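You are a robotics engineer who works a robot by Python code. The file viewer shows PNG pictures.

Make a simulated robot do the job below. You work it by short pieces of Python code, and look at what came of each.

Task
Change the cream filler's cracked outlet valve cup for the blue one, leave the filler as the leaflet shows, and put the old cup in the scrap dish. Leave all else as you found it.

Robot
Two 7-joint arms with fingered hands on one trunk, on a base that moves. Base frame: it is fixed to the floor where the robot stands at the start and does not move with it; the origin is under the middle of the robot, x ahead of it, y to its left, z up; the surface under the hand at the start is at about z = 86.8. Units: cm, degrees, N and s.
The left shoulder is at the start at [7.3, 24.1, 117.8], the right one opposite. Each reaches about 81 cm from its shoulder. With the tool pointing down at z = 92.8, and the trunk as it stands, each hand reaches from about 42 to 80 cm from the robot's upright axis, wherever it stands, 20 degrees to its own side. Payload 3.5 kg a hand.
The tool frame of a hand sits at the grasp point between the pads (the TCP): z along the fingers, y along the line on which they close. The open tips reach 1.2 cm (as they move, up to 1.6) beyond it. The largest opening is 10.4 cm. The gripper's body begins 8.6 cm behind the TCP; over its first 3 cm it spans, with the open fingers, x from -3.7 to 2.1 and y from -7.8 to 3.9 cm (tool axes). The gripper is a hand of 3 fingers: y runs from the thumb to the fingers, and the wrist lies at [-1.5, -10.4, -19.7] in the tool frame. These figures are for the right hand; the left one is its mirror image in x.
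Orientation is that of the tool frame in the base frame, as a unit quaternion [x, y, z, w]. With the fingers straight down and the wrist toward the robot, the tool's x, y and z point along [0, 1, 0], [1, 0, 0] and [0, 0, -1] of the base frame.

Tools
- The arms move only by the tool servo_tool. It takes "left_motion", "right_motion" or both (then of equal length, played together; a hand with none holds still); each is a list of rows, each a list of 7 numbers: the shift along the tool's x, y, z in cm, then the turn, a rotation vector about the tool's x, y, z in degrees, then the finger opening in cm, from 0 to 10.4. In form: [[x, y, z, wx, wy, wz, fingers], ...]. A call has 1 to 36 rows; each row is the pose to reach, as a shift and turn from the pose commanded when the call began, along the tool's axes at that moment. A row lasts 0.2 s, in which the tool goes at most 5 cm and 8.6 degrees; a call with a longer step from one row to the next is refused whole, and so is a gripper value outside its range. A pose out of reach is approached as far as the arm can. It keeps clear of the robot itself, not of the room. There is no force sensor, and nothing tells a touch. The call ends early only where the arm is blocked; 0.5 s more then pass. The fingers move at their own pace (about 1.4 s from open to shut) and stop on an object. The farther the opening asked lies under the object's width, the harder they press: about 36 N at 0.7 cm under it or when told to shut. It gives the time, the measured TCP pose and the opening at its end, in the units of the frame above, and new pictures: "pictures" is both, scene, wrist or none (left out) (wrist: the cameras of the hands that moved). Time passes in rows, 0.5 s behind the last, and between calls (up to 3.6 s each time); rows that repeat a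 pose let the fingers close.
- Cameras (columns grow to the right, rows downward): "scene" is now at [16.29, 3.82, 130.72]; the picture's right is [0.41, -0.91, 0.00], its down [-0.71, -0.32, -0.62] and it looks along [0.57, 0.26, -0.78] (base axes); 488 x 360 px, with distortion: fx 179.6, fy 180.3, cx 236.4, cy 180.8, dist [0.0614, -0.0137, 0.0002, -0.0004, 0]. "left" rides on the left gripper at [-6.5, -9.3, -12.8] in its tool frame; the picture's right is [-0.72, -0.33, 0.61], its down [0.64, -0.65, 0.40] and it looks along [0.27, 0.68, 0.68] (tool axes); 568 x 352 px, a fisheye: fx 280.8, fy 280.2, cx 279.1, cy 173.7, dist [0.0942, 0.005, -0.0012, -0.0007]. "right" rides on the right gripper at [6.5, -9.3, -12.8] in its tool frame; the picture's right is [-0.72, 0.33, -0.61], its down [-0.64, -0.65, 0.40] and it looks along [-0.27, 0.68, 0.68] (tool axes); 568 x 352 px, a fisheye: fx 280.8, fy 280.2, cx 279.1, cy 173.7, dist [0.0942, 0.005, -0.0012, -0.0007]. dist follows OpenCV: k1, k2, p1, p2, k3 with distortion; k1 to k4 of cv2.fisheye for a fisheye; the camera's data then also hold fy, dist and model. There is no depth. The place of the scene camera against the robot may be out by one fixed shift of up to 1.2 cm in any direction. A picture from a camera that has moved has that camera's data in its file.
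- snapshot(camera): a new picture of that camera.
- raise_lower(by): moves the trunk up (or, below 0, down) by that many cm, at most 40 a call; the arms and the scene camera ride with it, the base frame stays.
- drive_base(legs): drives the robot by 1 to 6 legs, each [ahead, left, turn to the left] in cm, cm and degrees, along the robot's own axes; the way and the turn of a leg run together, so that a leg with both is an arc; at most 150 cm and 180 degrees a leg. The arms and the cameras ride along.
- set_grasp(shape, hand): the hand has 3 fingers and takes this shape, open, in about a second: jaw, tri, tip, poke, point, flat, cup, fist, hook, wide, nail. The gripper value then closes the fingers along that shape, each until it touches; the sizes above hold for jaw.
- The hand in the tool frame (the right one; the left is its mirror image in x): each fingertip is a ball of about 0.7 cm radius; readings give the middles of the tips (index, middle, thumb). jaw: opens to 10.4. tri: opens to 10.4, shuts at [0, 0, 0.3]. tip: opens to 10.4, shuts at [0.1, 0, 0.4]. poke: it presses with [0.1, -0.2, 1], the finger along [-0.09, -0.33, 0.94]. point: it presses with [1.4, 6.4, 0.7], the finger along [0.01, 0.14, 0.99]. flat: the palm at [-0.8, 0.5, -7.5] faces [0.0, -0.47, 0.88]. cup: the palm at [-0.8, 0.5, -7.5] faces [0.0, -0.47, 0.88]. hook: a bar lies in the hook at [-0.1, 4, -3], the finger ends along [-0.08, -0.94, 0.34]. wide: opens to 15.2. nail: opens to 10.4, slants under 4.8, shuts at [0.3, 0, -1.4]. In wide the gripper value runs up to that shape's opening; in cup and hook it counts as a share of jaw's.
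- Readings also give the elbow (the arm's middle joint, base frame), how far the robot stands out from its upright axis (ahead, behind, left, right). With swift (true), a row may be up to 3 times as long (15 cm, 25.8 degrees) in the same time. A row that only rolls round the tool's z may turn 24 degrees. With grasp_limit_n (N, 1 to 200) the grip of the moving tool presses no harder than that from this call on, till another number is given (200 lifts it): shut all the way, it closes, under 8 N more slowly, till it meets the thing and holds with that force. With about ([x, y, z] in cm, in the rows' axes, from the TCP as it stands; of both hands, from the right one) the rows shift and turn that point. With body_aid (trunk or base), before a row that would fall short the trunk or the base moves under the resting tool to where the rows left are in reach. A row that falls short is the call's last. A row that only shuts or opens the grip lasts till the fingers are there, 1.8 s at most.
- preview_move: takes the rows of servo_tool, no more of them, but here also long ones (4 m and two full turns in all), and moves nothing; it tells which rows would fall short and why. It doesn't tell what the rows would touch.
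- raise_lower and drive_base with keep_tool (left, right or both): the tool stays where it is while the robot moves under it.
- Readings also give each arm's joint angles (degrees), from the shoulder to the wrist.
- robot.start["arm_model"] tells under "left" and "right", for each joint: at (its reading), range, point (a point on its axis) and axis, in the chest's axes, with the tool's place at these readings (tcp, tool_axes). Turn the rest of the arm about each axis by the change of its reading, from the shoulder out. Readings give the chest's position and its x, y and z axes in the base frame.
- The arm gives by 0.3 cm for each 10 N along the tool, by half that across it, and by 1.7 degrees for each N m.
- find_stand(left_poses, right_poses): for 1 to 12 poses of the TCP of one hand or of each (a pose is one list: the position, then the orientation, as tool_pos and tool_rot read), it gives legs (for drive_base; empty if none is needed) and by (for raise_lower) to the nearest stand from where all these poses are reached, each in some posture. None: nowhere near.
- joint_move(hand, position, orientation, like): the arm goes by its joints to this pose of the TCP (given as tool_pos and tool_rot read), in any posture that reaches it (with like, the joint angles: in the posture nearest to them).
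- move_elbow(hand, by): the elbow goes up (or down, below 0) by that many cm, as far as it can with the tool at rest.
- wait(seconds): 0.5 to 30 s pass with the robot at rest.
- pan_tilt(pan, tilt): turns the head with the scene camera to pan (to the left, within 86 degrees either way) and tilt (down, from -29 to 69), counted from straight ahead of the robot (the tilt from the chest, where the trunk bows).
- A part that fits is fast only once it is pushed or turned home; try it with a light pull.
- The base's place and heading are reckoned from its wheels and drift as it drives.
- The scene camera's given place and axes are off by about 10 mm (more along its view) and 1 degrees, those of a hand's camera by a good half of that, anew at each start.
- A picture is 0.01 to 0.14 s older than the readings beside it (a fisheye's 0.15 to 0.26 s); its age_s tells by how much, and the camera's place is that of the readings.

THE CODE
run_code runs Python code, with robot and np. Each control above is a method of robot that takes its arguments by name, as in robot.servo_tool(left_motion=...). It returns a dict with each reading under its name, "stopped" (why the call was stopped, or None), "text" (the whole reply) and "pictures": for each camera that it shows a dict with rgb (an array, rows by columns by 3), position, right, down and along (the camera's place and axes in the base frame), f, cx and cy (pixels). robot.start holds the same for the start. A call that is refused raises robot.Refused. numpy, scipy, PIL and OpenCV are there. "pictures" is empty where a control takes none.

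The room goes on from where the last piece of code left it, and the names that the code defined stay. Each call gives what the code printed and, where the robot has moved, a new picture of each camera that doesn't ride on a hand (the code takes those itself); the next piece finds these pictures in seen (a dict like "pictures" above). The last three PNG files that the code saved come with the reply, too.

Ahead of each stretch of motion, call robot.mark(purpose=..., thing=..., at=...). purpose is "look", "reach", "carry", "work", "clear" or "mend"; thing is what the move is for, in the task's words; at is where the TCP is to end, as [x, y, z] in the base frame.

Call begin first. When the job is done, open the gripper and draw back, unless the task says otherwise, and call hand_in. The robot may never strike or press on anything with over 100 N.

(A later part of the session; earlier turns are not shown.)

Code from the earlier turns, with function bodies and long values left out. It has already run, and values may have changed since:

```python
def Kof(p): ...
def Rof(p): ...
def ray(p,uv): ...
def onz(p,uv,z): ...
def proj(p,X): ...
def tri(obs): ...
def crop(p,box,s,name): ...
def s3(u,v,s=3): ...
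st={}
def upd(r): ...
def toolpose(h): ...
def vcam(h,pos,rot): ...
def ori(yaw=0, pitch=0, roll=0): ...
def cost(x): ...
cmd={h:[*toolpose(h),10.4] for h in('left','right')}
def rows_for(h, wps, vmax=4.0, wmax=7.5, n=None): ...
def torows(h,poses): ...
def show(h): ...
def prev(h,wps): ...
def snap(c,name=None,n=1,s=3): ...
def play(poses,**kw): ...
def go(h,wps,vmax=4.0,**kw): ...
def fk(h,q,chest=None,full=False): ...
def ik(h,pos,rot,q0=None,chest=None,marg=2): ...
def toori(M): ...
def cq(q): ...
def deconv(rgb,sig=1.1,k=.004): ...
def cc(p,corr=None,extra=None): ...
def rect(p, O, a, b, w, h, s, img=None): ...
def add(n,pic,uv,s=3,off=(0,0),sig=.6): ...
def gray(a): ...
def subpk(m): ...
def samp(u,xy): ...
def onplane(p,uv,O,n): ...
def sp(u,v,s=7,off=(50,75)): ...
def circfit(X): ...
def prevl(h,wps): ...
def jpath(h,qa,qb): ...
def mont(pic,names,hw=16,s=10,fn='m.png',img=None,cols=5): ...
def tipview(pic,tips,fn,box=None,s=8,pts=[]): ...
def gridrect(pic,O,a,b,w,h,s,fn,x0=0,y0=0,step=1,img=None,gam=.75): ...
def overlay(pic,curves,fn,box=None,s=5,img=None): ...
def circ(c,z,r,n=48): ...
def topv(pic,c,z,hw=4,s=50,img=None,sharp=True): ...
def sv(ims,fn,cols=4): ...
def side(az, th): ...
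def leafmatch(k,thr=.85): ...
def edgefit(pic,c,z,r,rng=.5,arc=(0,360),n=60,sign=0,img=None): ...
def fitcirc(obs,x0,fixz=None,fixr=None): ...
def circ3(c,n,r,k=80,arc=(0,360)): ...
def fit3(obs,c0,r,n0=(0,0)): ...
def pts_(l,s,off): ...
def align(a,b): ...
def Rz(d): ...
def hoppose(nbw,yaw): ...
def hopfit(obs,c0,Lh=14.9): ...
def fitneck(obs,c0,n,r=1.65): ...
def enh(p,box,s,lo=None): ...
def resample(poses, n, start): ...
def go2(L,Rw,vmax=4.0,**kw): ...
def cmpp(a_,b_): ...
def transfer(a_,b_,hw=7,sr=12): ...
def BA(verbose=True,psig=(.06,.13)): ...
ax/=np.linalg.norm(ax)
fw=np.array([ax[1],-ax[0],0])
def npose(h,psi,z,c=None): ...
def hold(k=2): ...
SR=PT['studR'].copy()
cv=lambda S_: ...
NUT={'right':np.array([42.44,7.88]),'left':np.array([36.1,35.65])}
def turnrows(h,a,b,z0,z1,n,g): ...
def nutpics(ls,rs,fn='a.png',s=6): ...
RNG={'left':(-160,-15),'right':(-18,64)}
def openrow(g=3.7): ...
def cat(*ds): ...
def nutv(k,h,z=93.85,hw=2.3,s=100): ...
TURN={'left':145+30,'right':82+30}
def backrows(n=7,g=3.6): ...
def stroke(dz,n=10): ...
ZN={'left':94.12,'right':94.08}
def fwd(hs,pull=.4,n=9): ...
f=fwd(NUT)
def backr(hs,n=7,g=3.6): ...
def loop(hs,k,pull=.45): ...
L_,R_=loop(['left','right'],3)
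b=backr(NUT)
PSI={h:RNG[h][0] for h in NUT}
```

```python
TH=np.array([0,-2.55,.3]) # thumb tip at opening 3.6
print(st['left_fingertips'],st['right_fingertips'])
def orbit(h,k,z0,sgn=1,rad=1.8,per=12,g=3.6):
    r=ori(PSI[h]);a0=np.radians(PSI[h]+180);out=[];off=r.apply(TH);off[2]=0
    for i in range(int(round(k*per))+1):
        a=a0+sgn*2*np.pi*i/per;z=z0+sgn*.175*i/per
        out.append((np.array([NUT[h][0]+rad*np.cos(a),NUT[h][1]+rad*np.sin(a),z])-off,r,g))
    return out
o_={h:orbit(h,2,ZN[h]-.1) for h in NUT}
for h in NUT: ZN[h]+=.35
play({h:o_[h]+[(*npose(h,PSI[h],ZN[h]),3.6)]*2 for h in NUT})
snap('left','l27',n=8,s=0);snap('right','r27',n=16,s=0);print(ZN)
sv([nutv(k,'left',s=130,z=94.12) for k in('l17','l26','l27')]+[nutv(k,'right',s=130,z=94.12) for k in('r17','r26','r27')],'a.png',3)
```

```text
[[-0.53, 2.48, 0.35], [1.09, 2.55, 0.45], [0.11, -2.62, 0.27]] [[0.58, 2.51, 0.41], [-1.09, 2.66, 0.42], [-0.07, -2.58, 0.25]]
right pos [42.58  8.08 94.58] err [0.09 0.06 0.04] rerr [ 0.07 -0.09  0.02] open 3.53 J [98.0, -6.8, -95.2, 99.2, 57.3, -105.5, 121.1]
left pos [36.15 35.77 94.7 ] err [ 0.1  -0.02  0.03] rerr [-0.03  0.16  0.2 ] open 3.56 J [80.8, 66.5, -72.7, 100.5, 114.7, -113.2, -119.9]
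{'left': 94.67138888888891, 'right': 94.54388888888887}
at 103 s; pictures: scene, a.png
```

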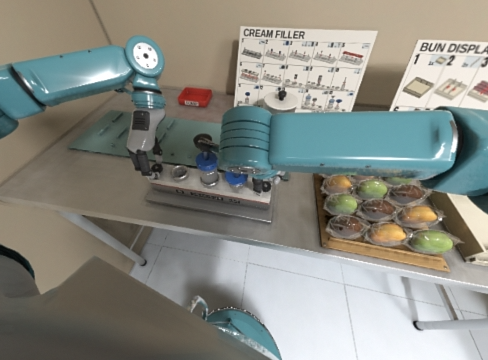

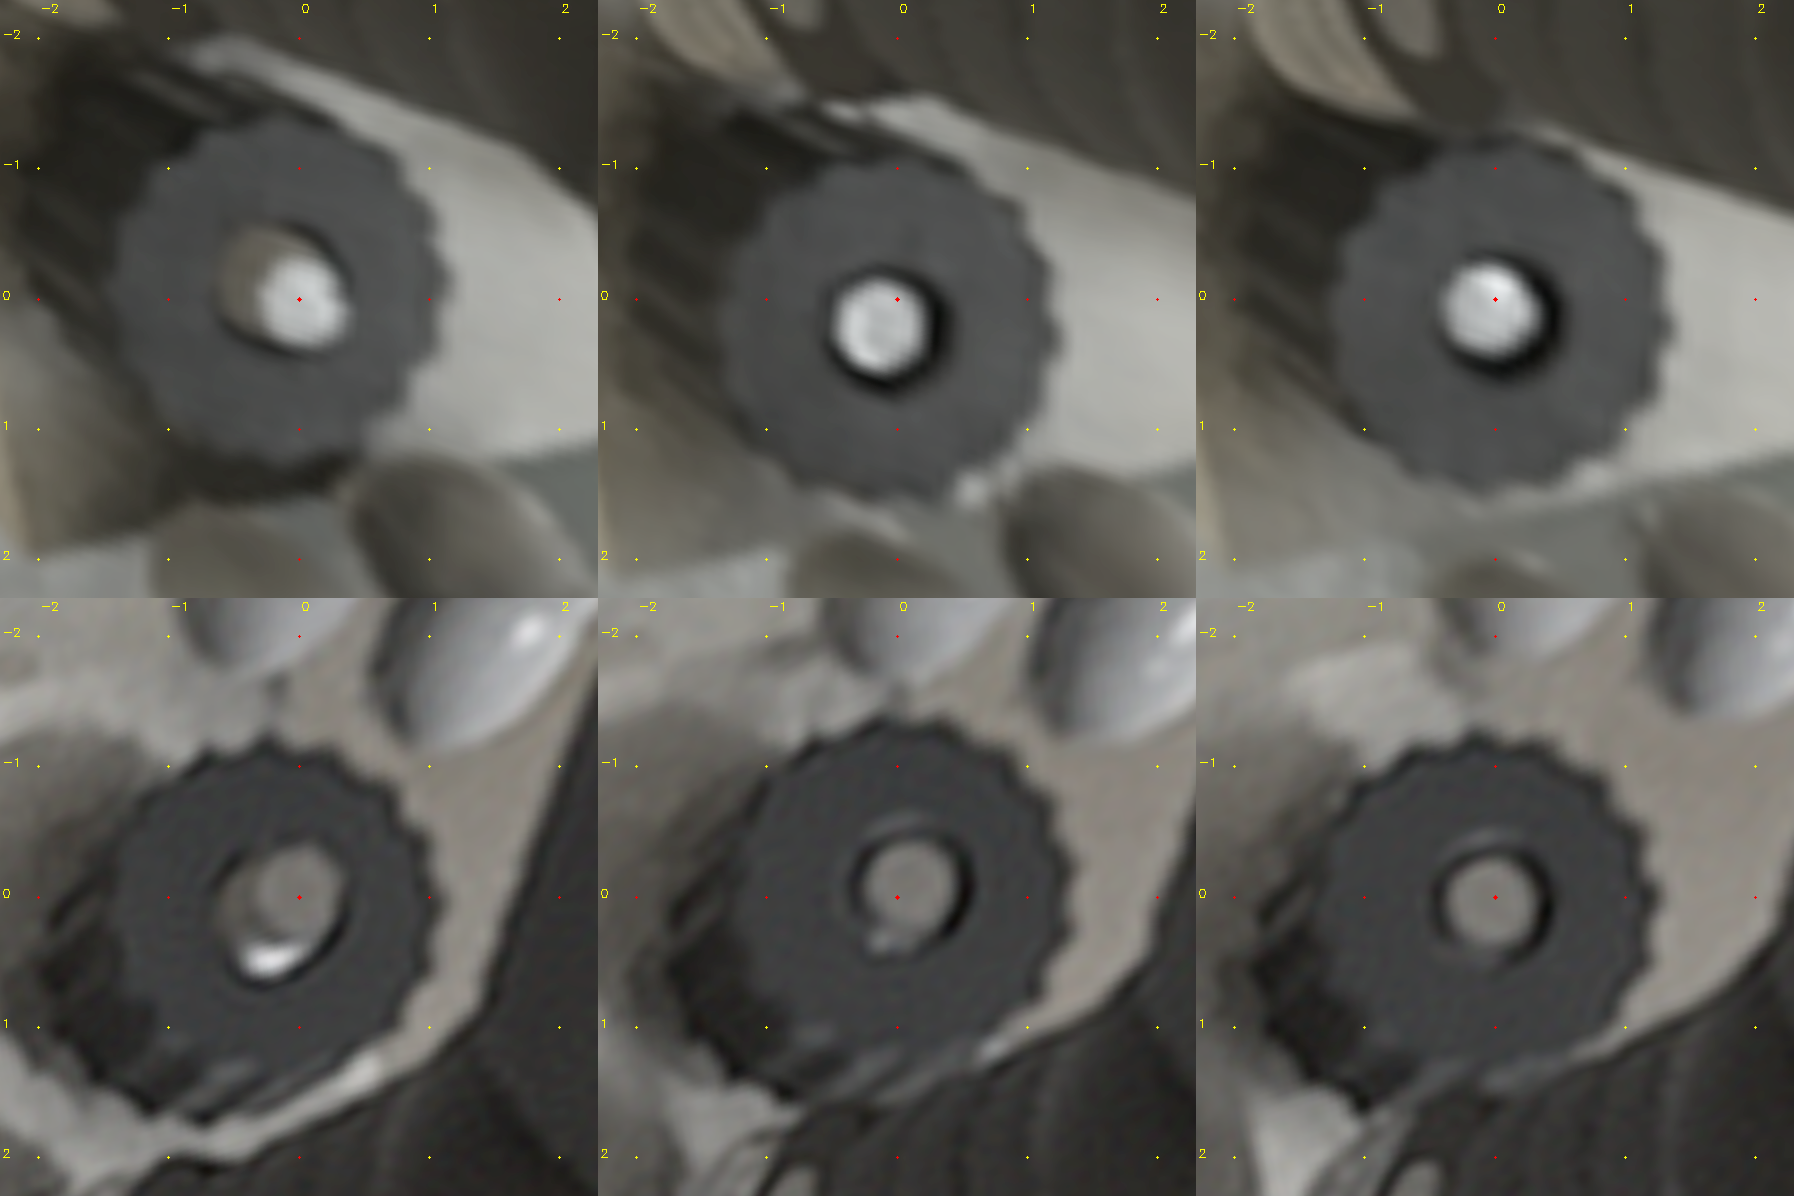

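```python
ZN={'left':94.1,'right':93.97}
o_={h:orbit(h,2,ZN[h],rad=1.5) for h in NUT}
play({h:[(*npose(h,PSI[h],ZN[h]),3.6)]+o_[h]+[(*npose(h,PSI[h],ZN[h]+.4),3.6)]*2 for h in NUT})
snap('left','l28',n=8,s=0);snap('right','r28',n=16,s=0);print(ZN)
sv([nutv(k,'left',s=130,z=94.12) for k in('l26','l27','l28')]+[nutv(k,'right',s=130,z=94.12) for k in('r26','r27','r28')],'a.png',3)
```

```text
right pos [42.37  7.95 94.46] err [-0.12 -0.07  0.09] rerr [ 0.07 -0.09  0.02] open 3.51 J [97.7, -6.8, -94.9, 99.4, 57.0, -105.9, 121.1]
left pos [36.02 35.84 94.48] err [-0.03  0.05 -0.02] rerr [-0.03  0.16  0.2 ] open 3.65 J [78.5, 66.5, -69.6, 100.8, 114.2, -114.0, -119.5]
{'left': 94.1, 'right': 93.97}
at 108 s; pictures: scene, a.png
```

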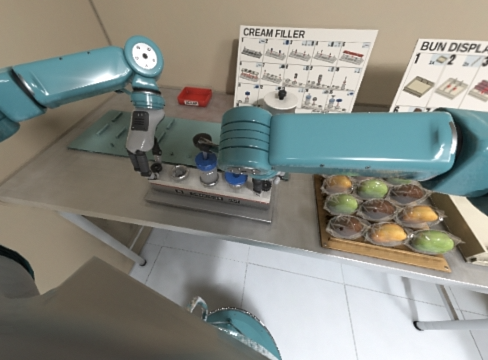

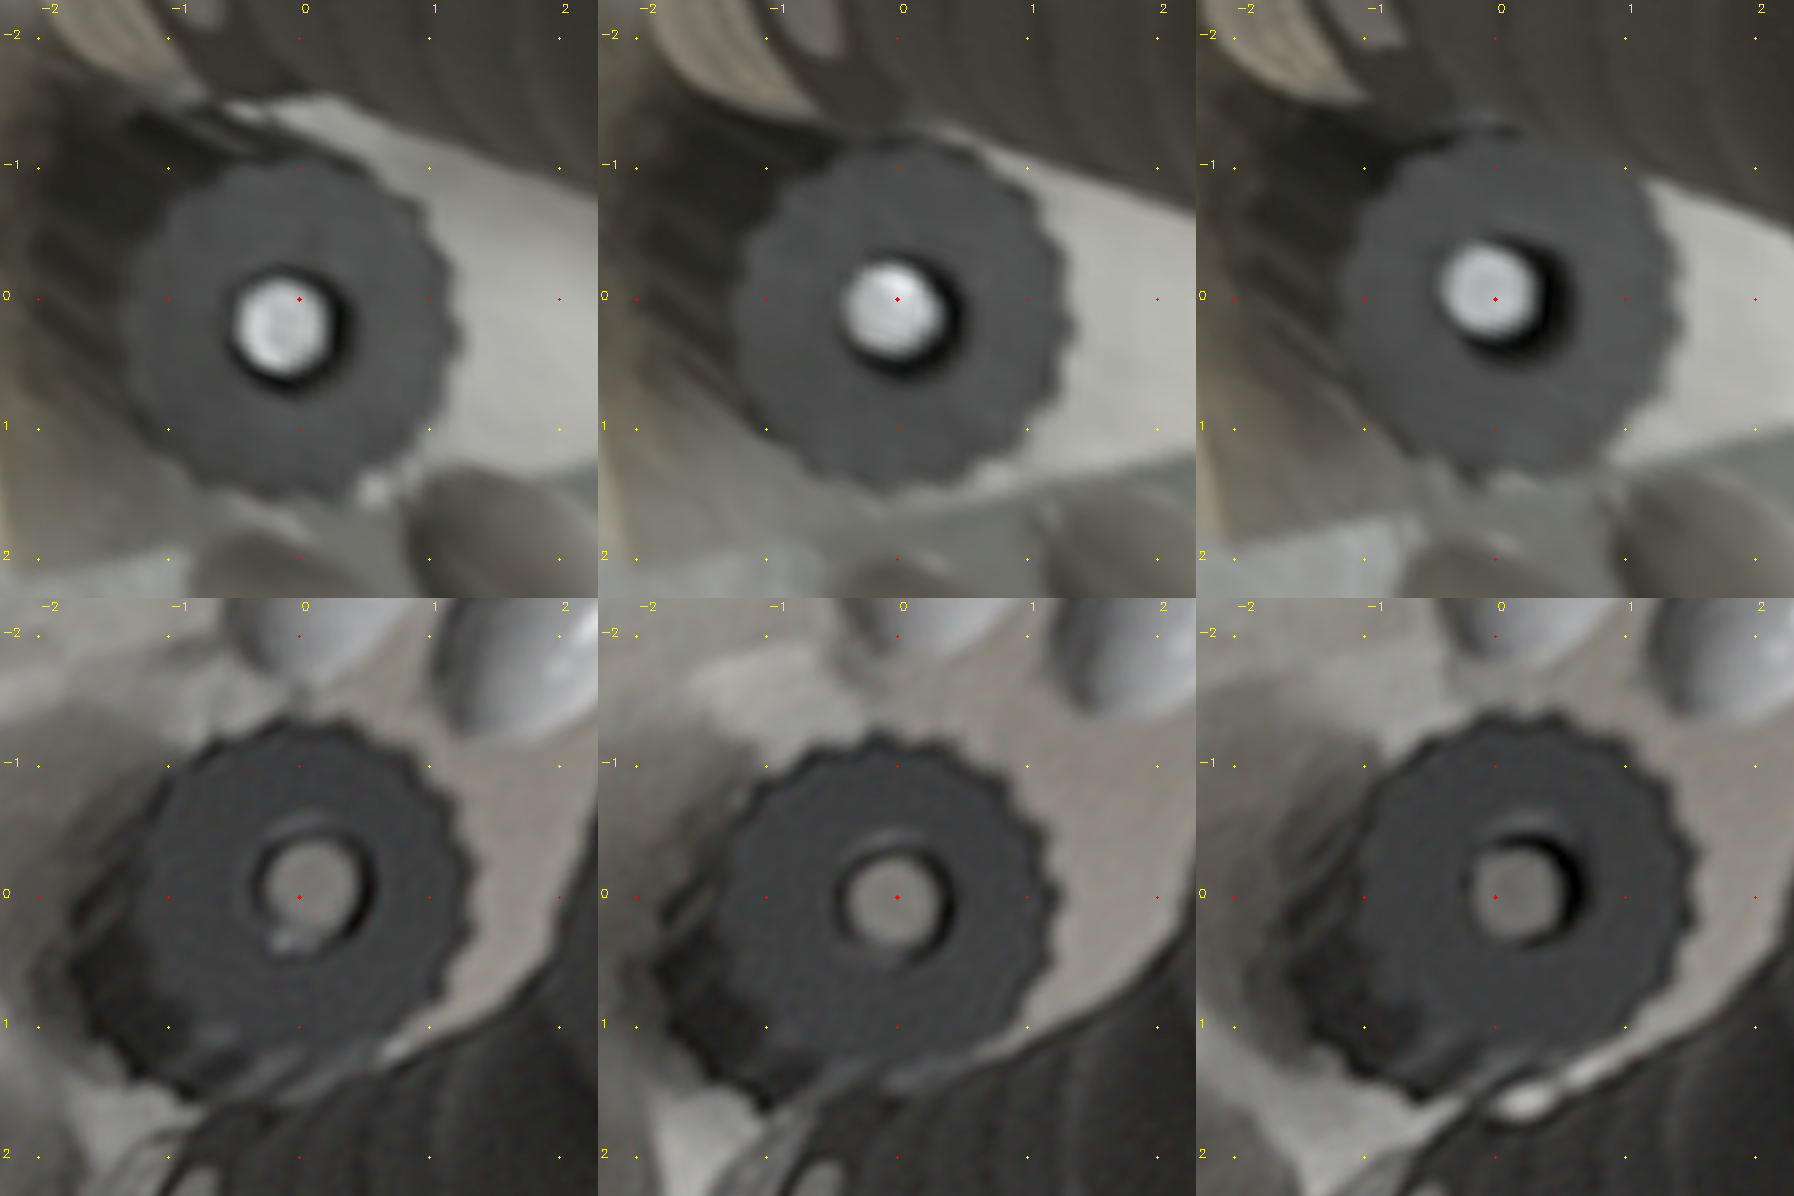

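```python
def orbit(h,k,z0,sgn=1,rad=1.3,per=11,g=3.6,dz=.1):
    r=ori(PSI[h]);a0=np.radians(PSI[h]+180);out=[];off=r.apply(TH);off[2]=0
    for i in range(int(round(k*per))+1):
        a=a0+sgn*2*np.pi*i/per;z=z0+sgn*dz*i/per
        out.append((np.array([NUT[h][0]+rad*np.cos(a),NUT[h][1]+rad*np.sin(a),z])-off,r,g))
    return out
ZN={'left':93.98,'right':93.9}
o_={h:orbit(h,3,ZN[h]) for h in NUT}
play({h:o_[h]+[(*npose(h,PSI[h],ZN[h]+.5),3.6)]*2 for h in NUT})
snap('left','l29',n=8,s=0);snap('right','r29',n=16,s=0);print(ZN)
sv([nutv(k,'left',s=130,z=94.12) for k in('l27','l28','l29')]+[nutv(k,'right',s=130,z=94.12) for k in('r27','r28','r29')],'a.png',3)
```

```text
right pos [42.5   8.07 94.45] err [0.01 0.05 0.05] rerr [ 0.07 -0.09  0.02] open 3.52 J [98.1, -7.0, -95.0, 98.9, 57.3, -105.6, 121.0]
left pos [36.18 35.65 94.62] err [ 0.13 -0.14  0.14] rerr [-0.03  0.16  0.2 ] open 3.71 J [79.8, 66.4, -71.1, 100.6, 114.5, -113.7, -119.6]
{'left': 93.98, 'right': 93.9}
at 116 s; pictures: scene, a.png
```

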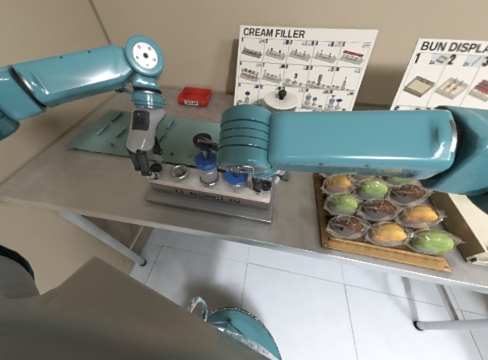

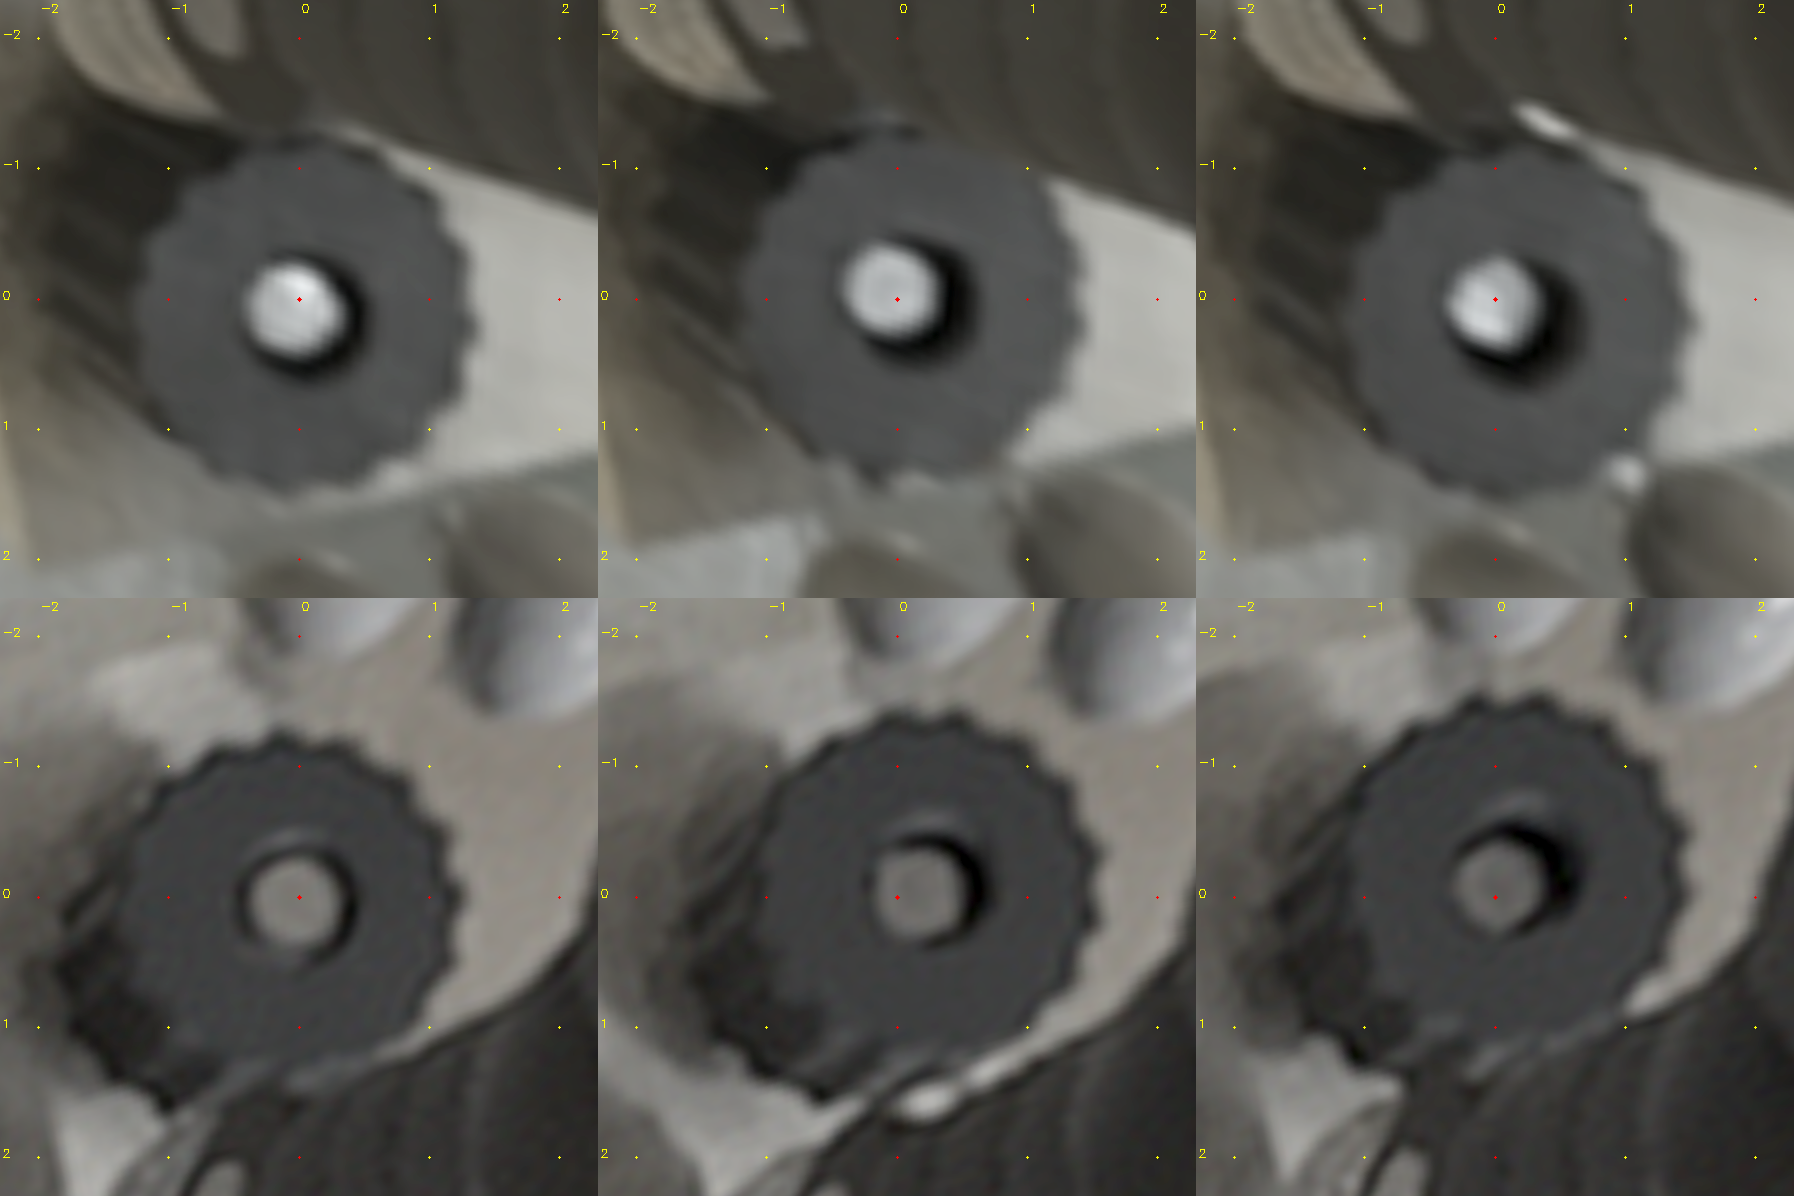

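```python
ZN={'left':94.35,'right':94.32}
f={h:[(*npose(h,PSI[h],ZN[h]),3.6),(*npose(h,PSI[h],ZN[h]),0)] for h in NUT}
play(f,grasp_limit_n=12);print(st['left_fingertips'],st['right_fingertips'])
snap('left','l30',n=4,s=0);snap('right','r30',n=8,s=0)
end={'left':-100,'right':25}
play({h:turnrows(h,PSI[h],end[h],ZN[h],ZN[h]+.65,6,0)+[(*npose(h,end[h],ZN[h]+.65),0)] for h in NUT});PSI=dict(end)
snap('left','l31',n=4,s=0);snap('right','r31',n=8,s=0)
nutpics(['l30','l31'],['r30','r31'],s=8)
```

```text
right pos [42.54  8.12 94.28] err [ 0.05  0.1  -0.04] rerr [0.   0.   0.02] open 1.85 J [98.0, -6.9, -95.1, 99.1, 57.2, -105.6, 121.1]
left pos [36.26 35.69 94.31] err [ 0.21 -0.1  -0.04] rerr [0.  0.  0.2] open 2.14 J [79.6, 66.4, -71.1, 100.6, 114.3, -113.5, -119.7]
[[-0.63, 1.75, 0.4], [1.07, 1.59, 0.38], [-0.04, -1.89, 0.33]] [[0.54, 1.65, 0.47], [-1.09, 1.62, 0.41], [-0.13, -2.0, 0.4]]
right pos [42.46  8.1  94.93] err [ 0.08  0.08 -0.04] rerr [ 0.13 -0.22  0.16] open 1.91 J [98.0, 8.0, -94.2, 112.4, 50.5, -80.6, 83.8]
left pos [36.02 35.64 95.  ] err [ 0.07 -0.04  0.  ] rerr [ 0.11 -0.01  0.24] open 1.97 J [72.6, 85.3, -67.1, 108.6, 123.5, -80.3, -80.9]
at 120 s; pictures: scene, a.png
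```

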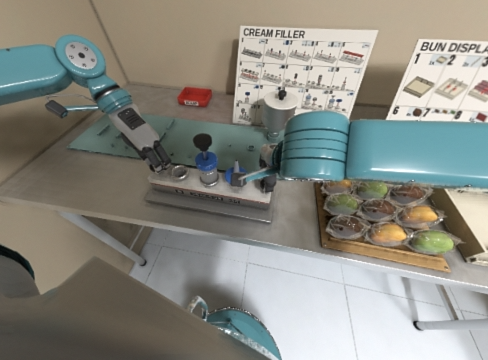

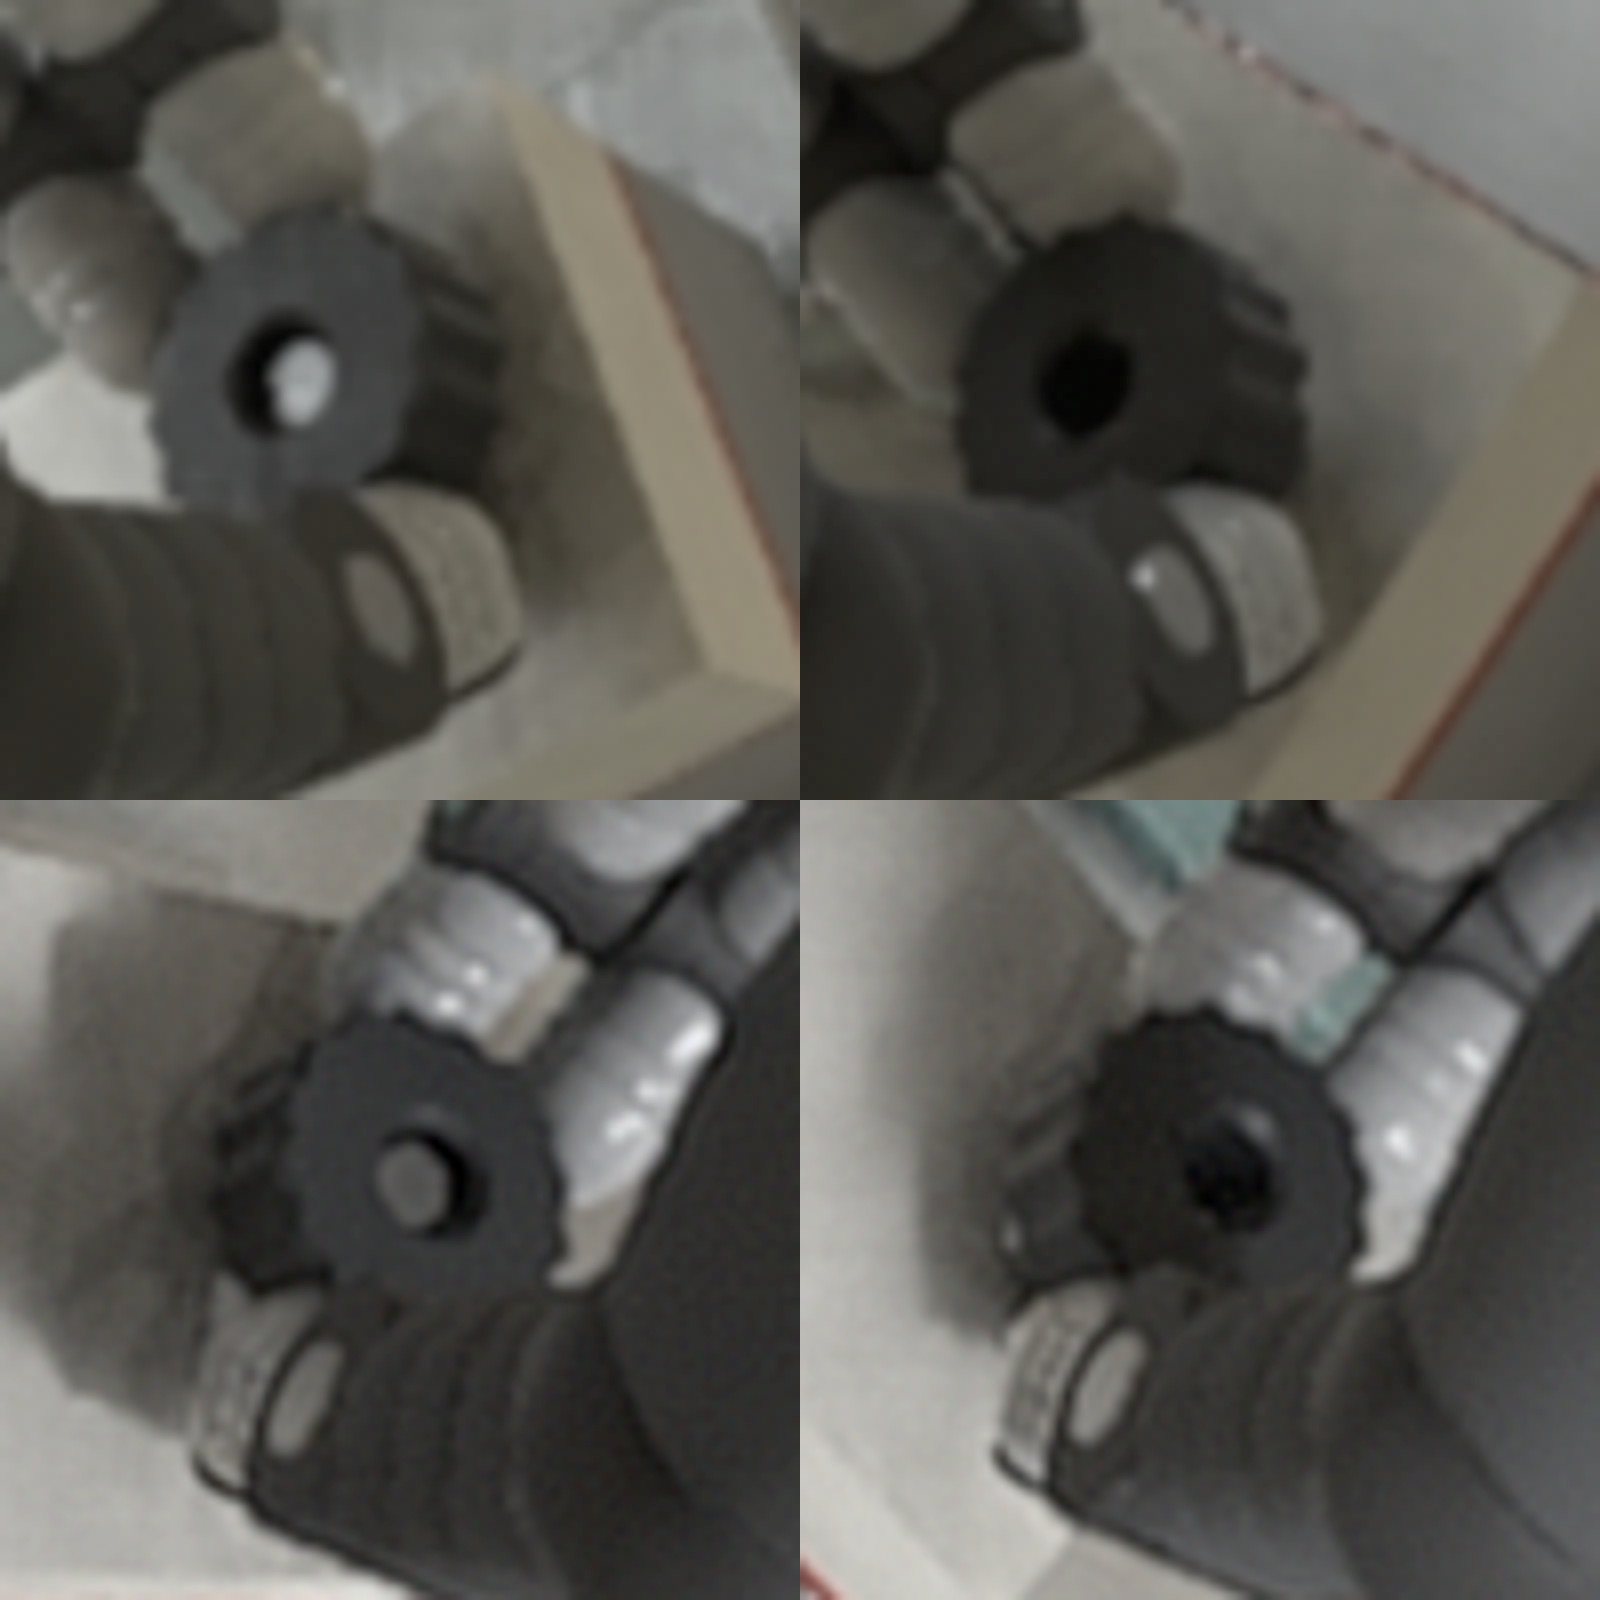

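```python
REST={'left':(np.array([55,35.5]),-40),'right':(np.array([54,17.3]),80)}
robot.mark(purpose='carry',thing='the two thumb nuts, to the mat',at=[55,35.5,88.1])
L_=[(*npose('left',-100,97),None,.7),(*npose('left',-70,97,[46,36.5]),None),(*npose('left',-40,90,REST['left'][0]),None),(*npose('left',-40,88.35,REST['left'][0]),None,.6)]+hold(1)
R_=[(*npose('right',25,97),None,.7),(*npose('right',55,97,[50,9]),None),(*npose('right',80,93,REST['right'][0]),None),(*npose('right',80,90,REST['right'][0]),None),(*npose('right',80,88.35,REST['right'][0]),None,.6)]+hold(1)
prev('left',L_);prev('right',R_)
go2(L_,R_)
snap('left','l32',n=4);snap('right','r32',n=8)
```

```text
every row is in reach
left fingertips at the last pose, as now bent (base frame): [[55.9, 33.8, 88.0], [56.8, 35.3, 88.0], [53.5, 36.5, 88.1]]
every row is in reach
right fingertips at the last pose, as now bent (base frame): [[53.6, 19.1, 88.0], [55.3, 18.6, 88.1], [53.5, 15.5, 88.1]]
left pos [54.96 35.36 88.44] err [ 0.06 -0.03  0.09] rerr [ 0.2  -0.16 -0.1 ] open 2.13 J [74.0, 66.2, -73.6, 88.4, 95.2, -48.7, -25.2]
right pos [53.82 17.22 88.38] err [-0.03 -0.11  0.03] rerr [-0.01 -0.11  0.13] open 1.84 J [84.9, -13.2, -83.2, 42.2, 91.8, -53.8, -31.6]
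at 123 s; pictures: scene, l32.png, r32.png
```

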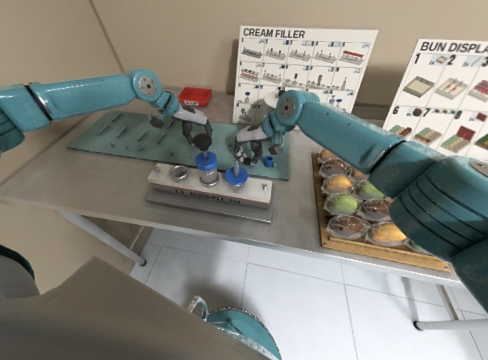

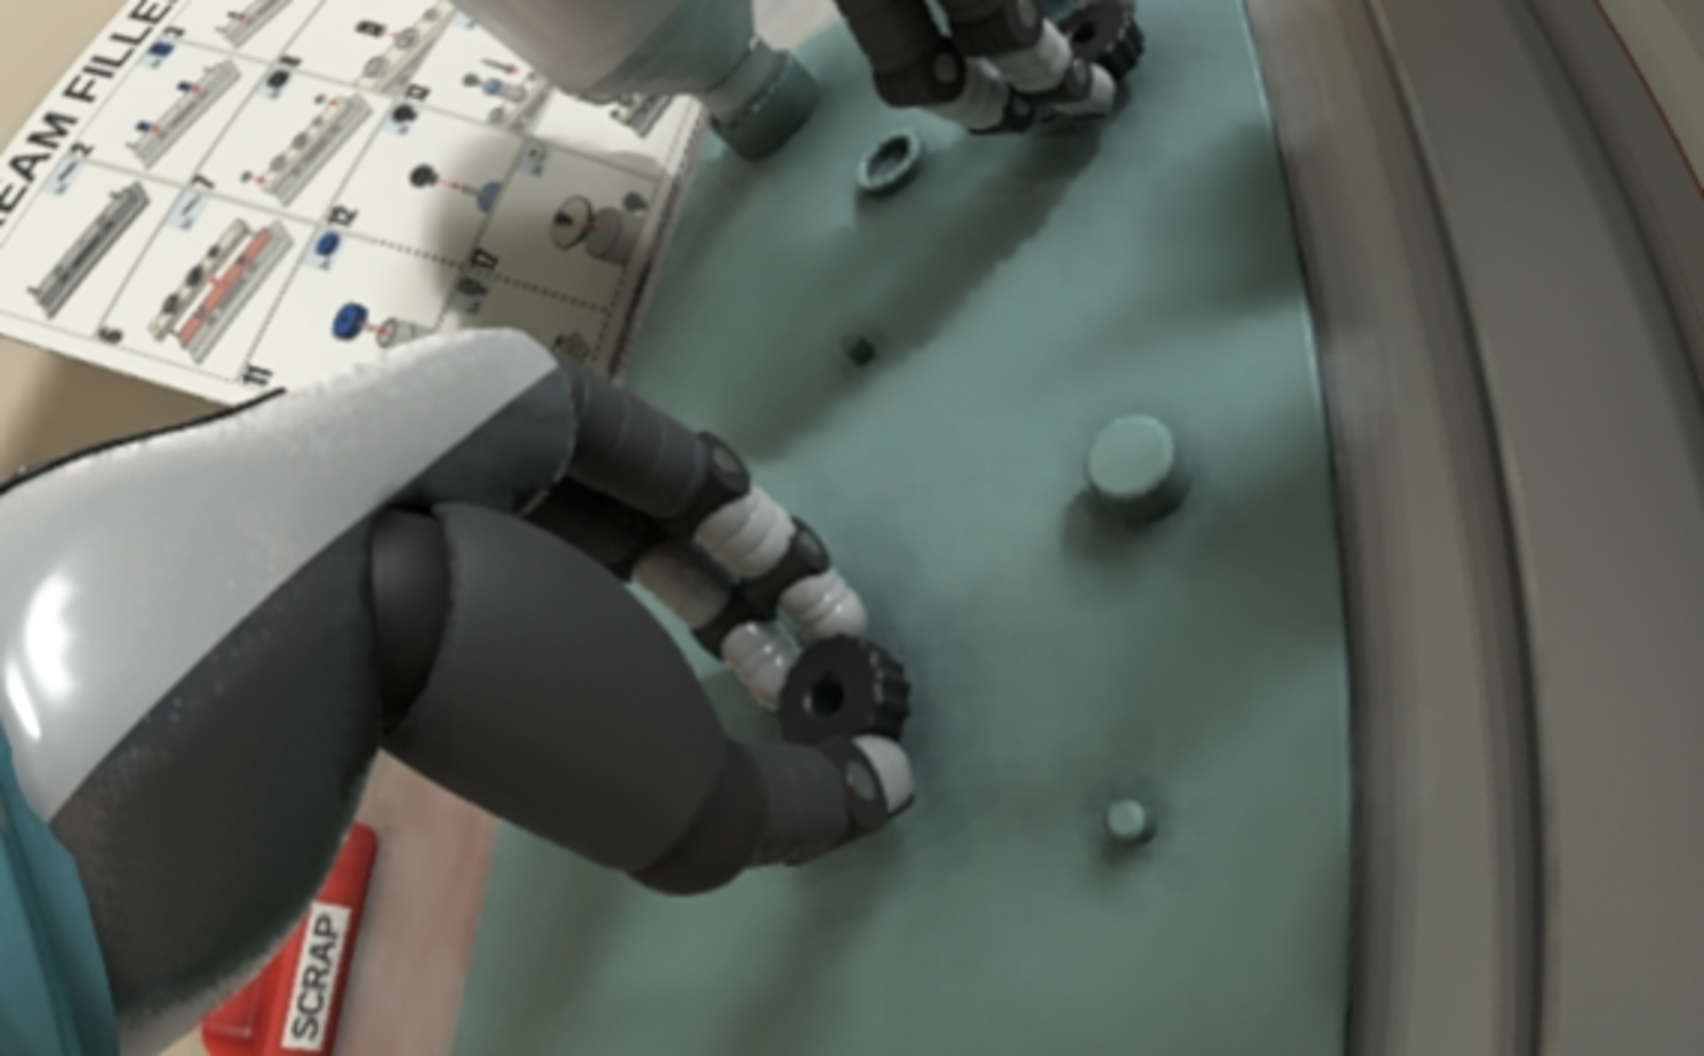

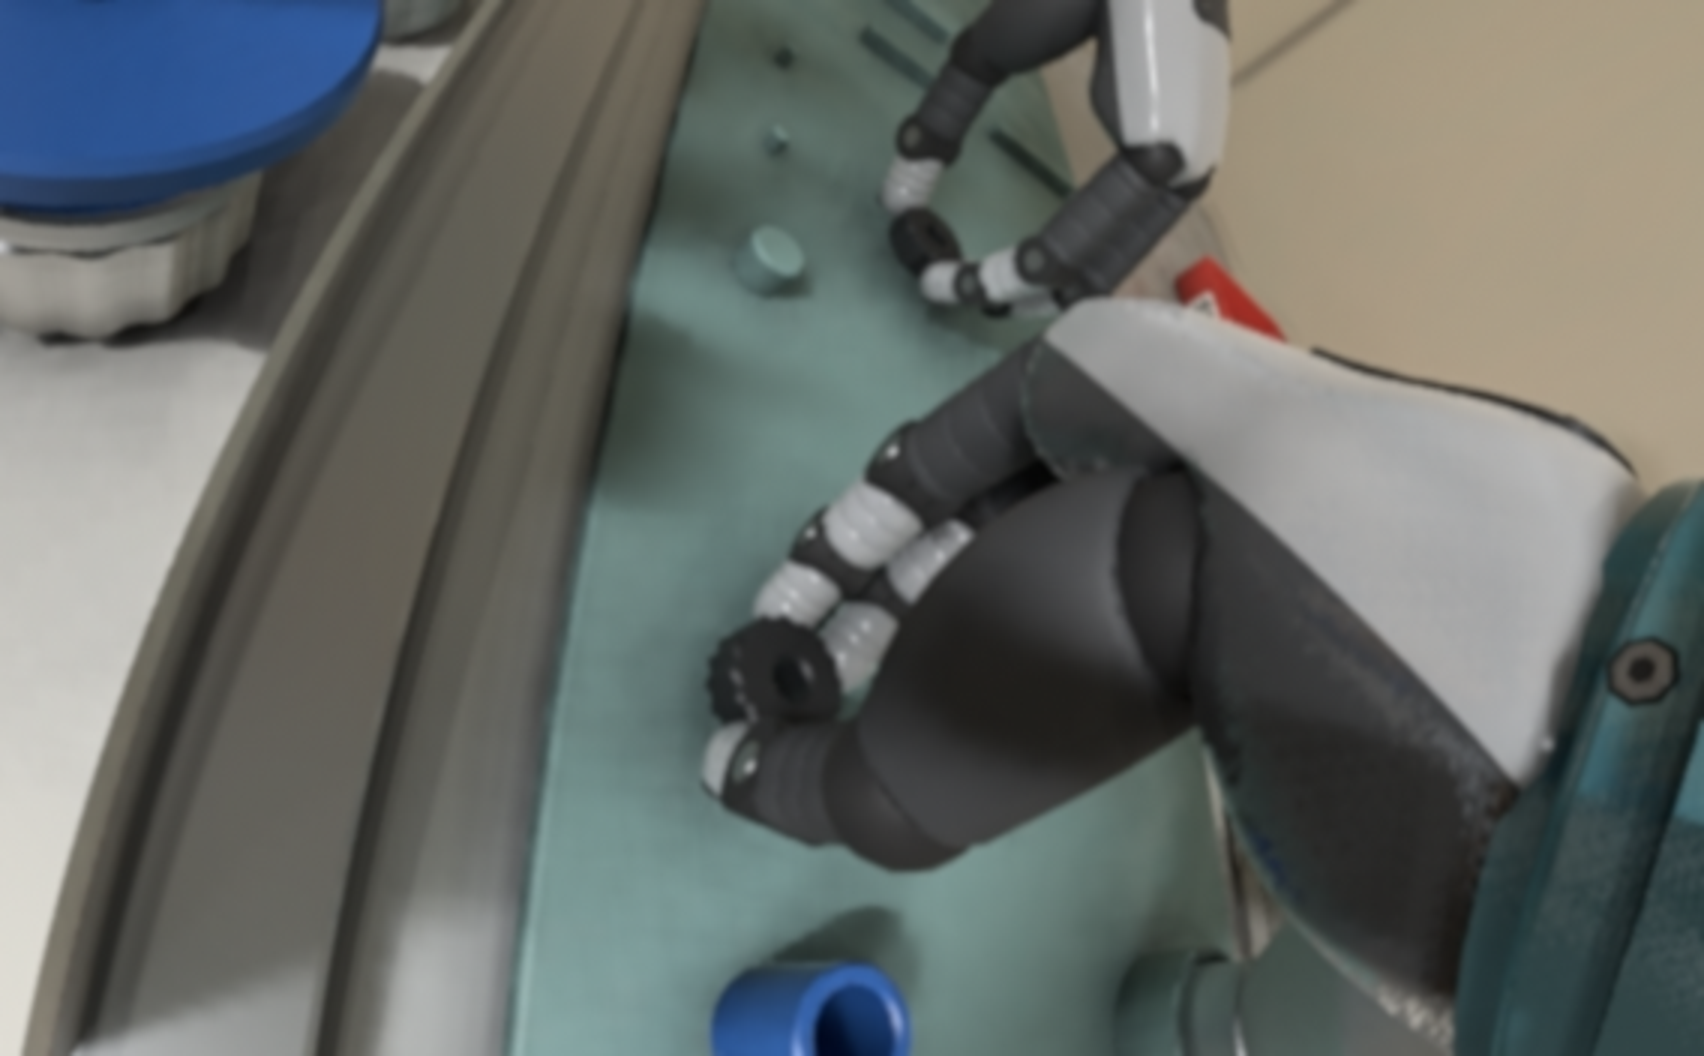

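```python
play({h:[(*npose(h,REST[h][1],88.0,REST[h][0]),0)]*2 for h in NUT})
robot.mark(purpose='clear',thing='the two thumb nuts',at=[55,35.5,93])
play({h:[(*npose(h,REST[h][1],88.05,REST[h][0]),0),(*npose(h,REST[h][1],88.05,REST[h][0]),3.6)]+[(*npose(h,REST[h][1],z,REST[h][0]),3.6) for z in(89,91,93.5,95,95)] for h in NUT})
snap('left','l33',n=4);snap('right','r33',n=8);snap('scene','s33',n=10,s=0)
O2=np.array([SR[0],SR[1],87.3])
gridrect('s33',O2,-ax,-fw,60,40,30,'a.png',-76,-40,step=1);
```

```text
right pos [53.9  17.21 88.04] err [ 0.05 -0.12  0.04] rerr [0.   0.   0.13] open 1.84 J [84.4, -13.4, -83.2, 41.7, 91.7, -53.6, -32.0]
left pos [54.95 35.41 88.08] err [0.05 0.02 0.08] rerr [ 0.1  -0.21 -0.1 ] open 2.14 J [73.6, 66.1, -73.6, 88.2, 95.2, -48.3, -25.4]
right pos [53.81 17.3  95.  ] err [-0.04 -0.03  0.  ] rerr [-0.01 -0.11  0.13] open 3.57 J [92.4, -11.4, -82.3, 47.3, 94.5, -58.4, -26.2]
left pos [54.89 35.31 95.26] err [-0.01 -0.08  0.26] rerr [ 0.2  -0.16 -0.1 ] open 3.57 J [83.1, 68.1, -73.3, 91.4, 96.7, -57.1, -21.3]
at 126 s; pictures: scene, l33.png, r33.png, a.png
```

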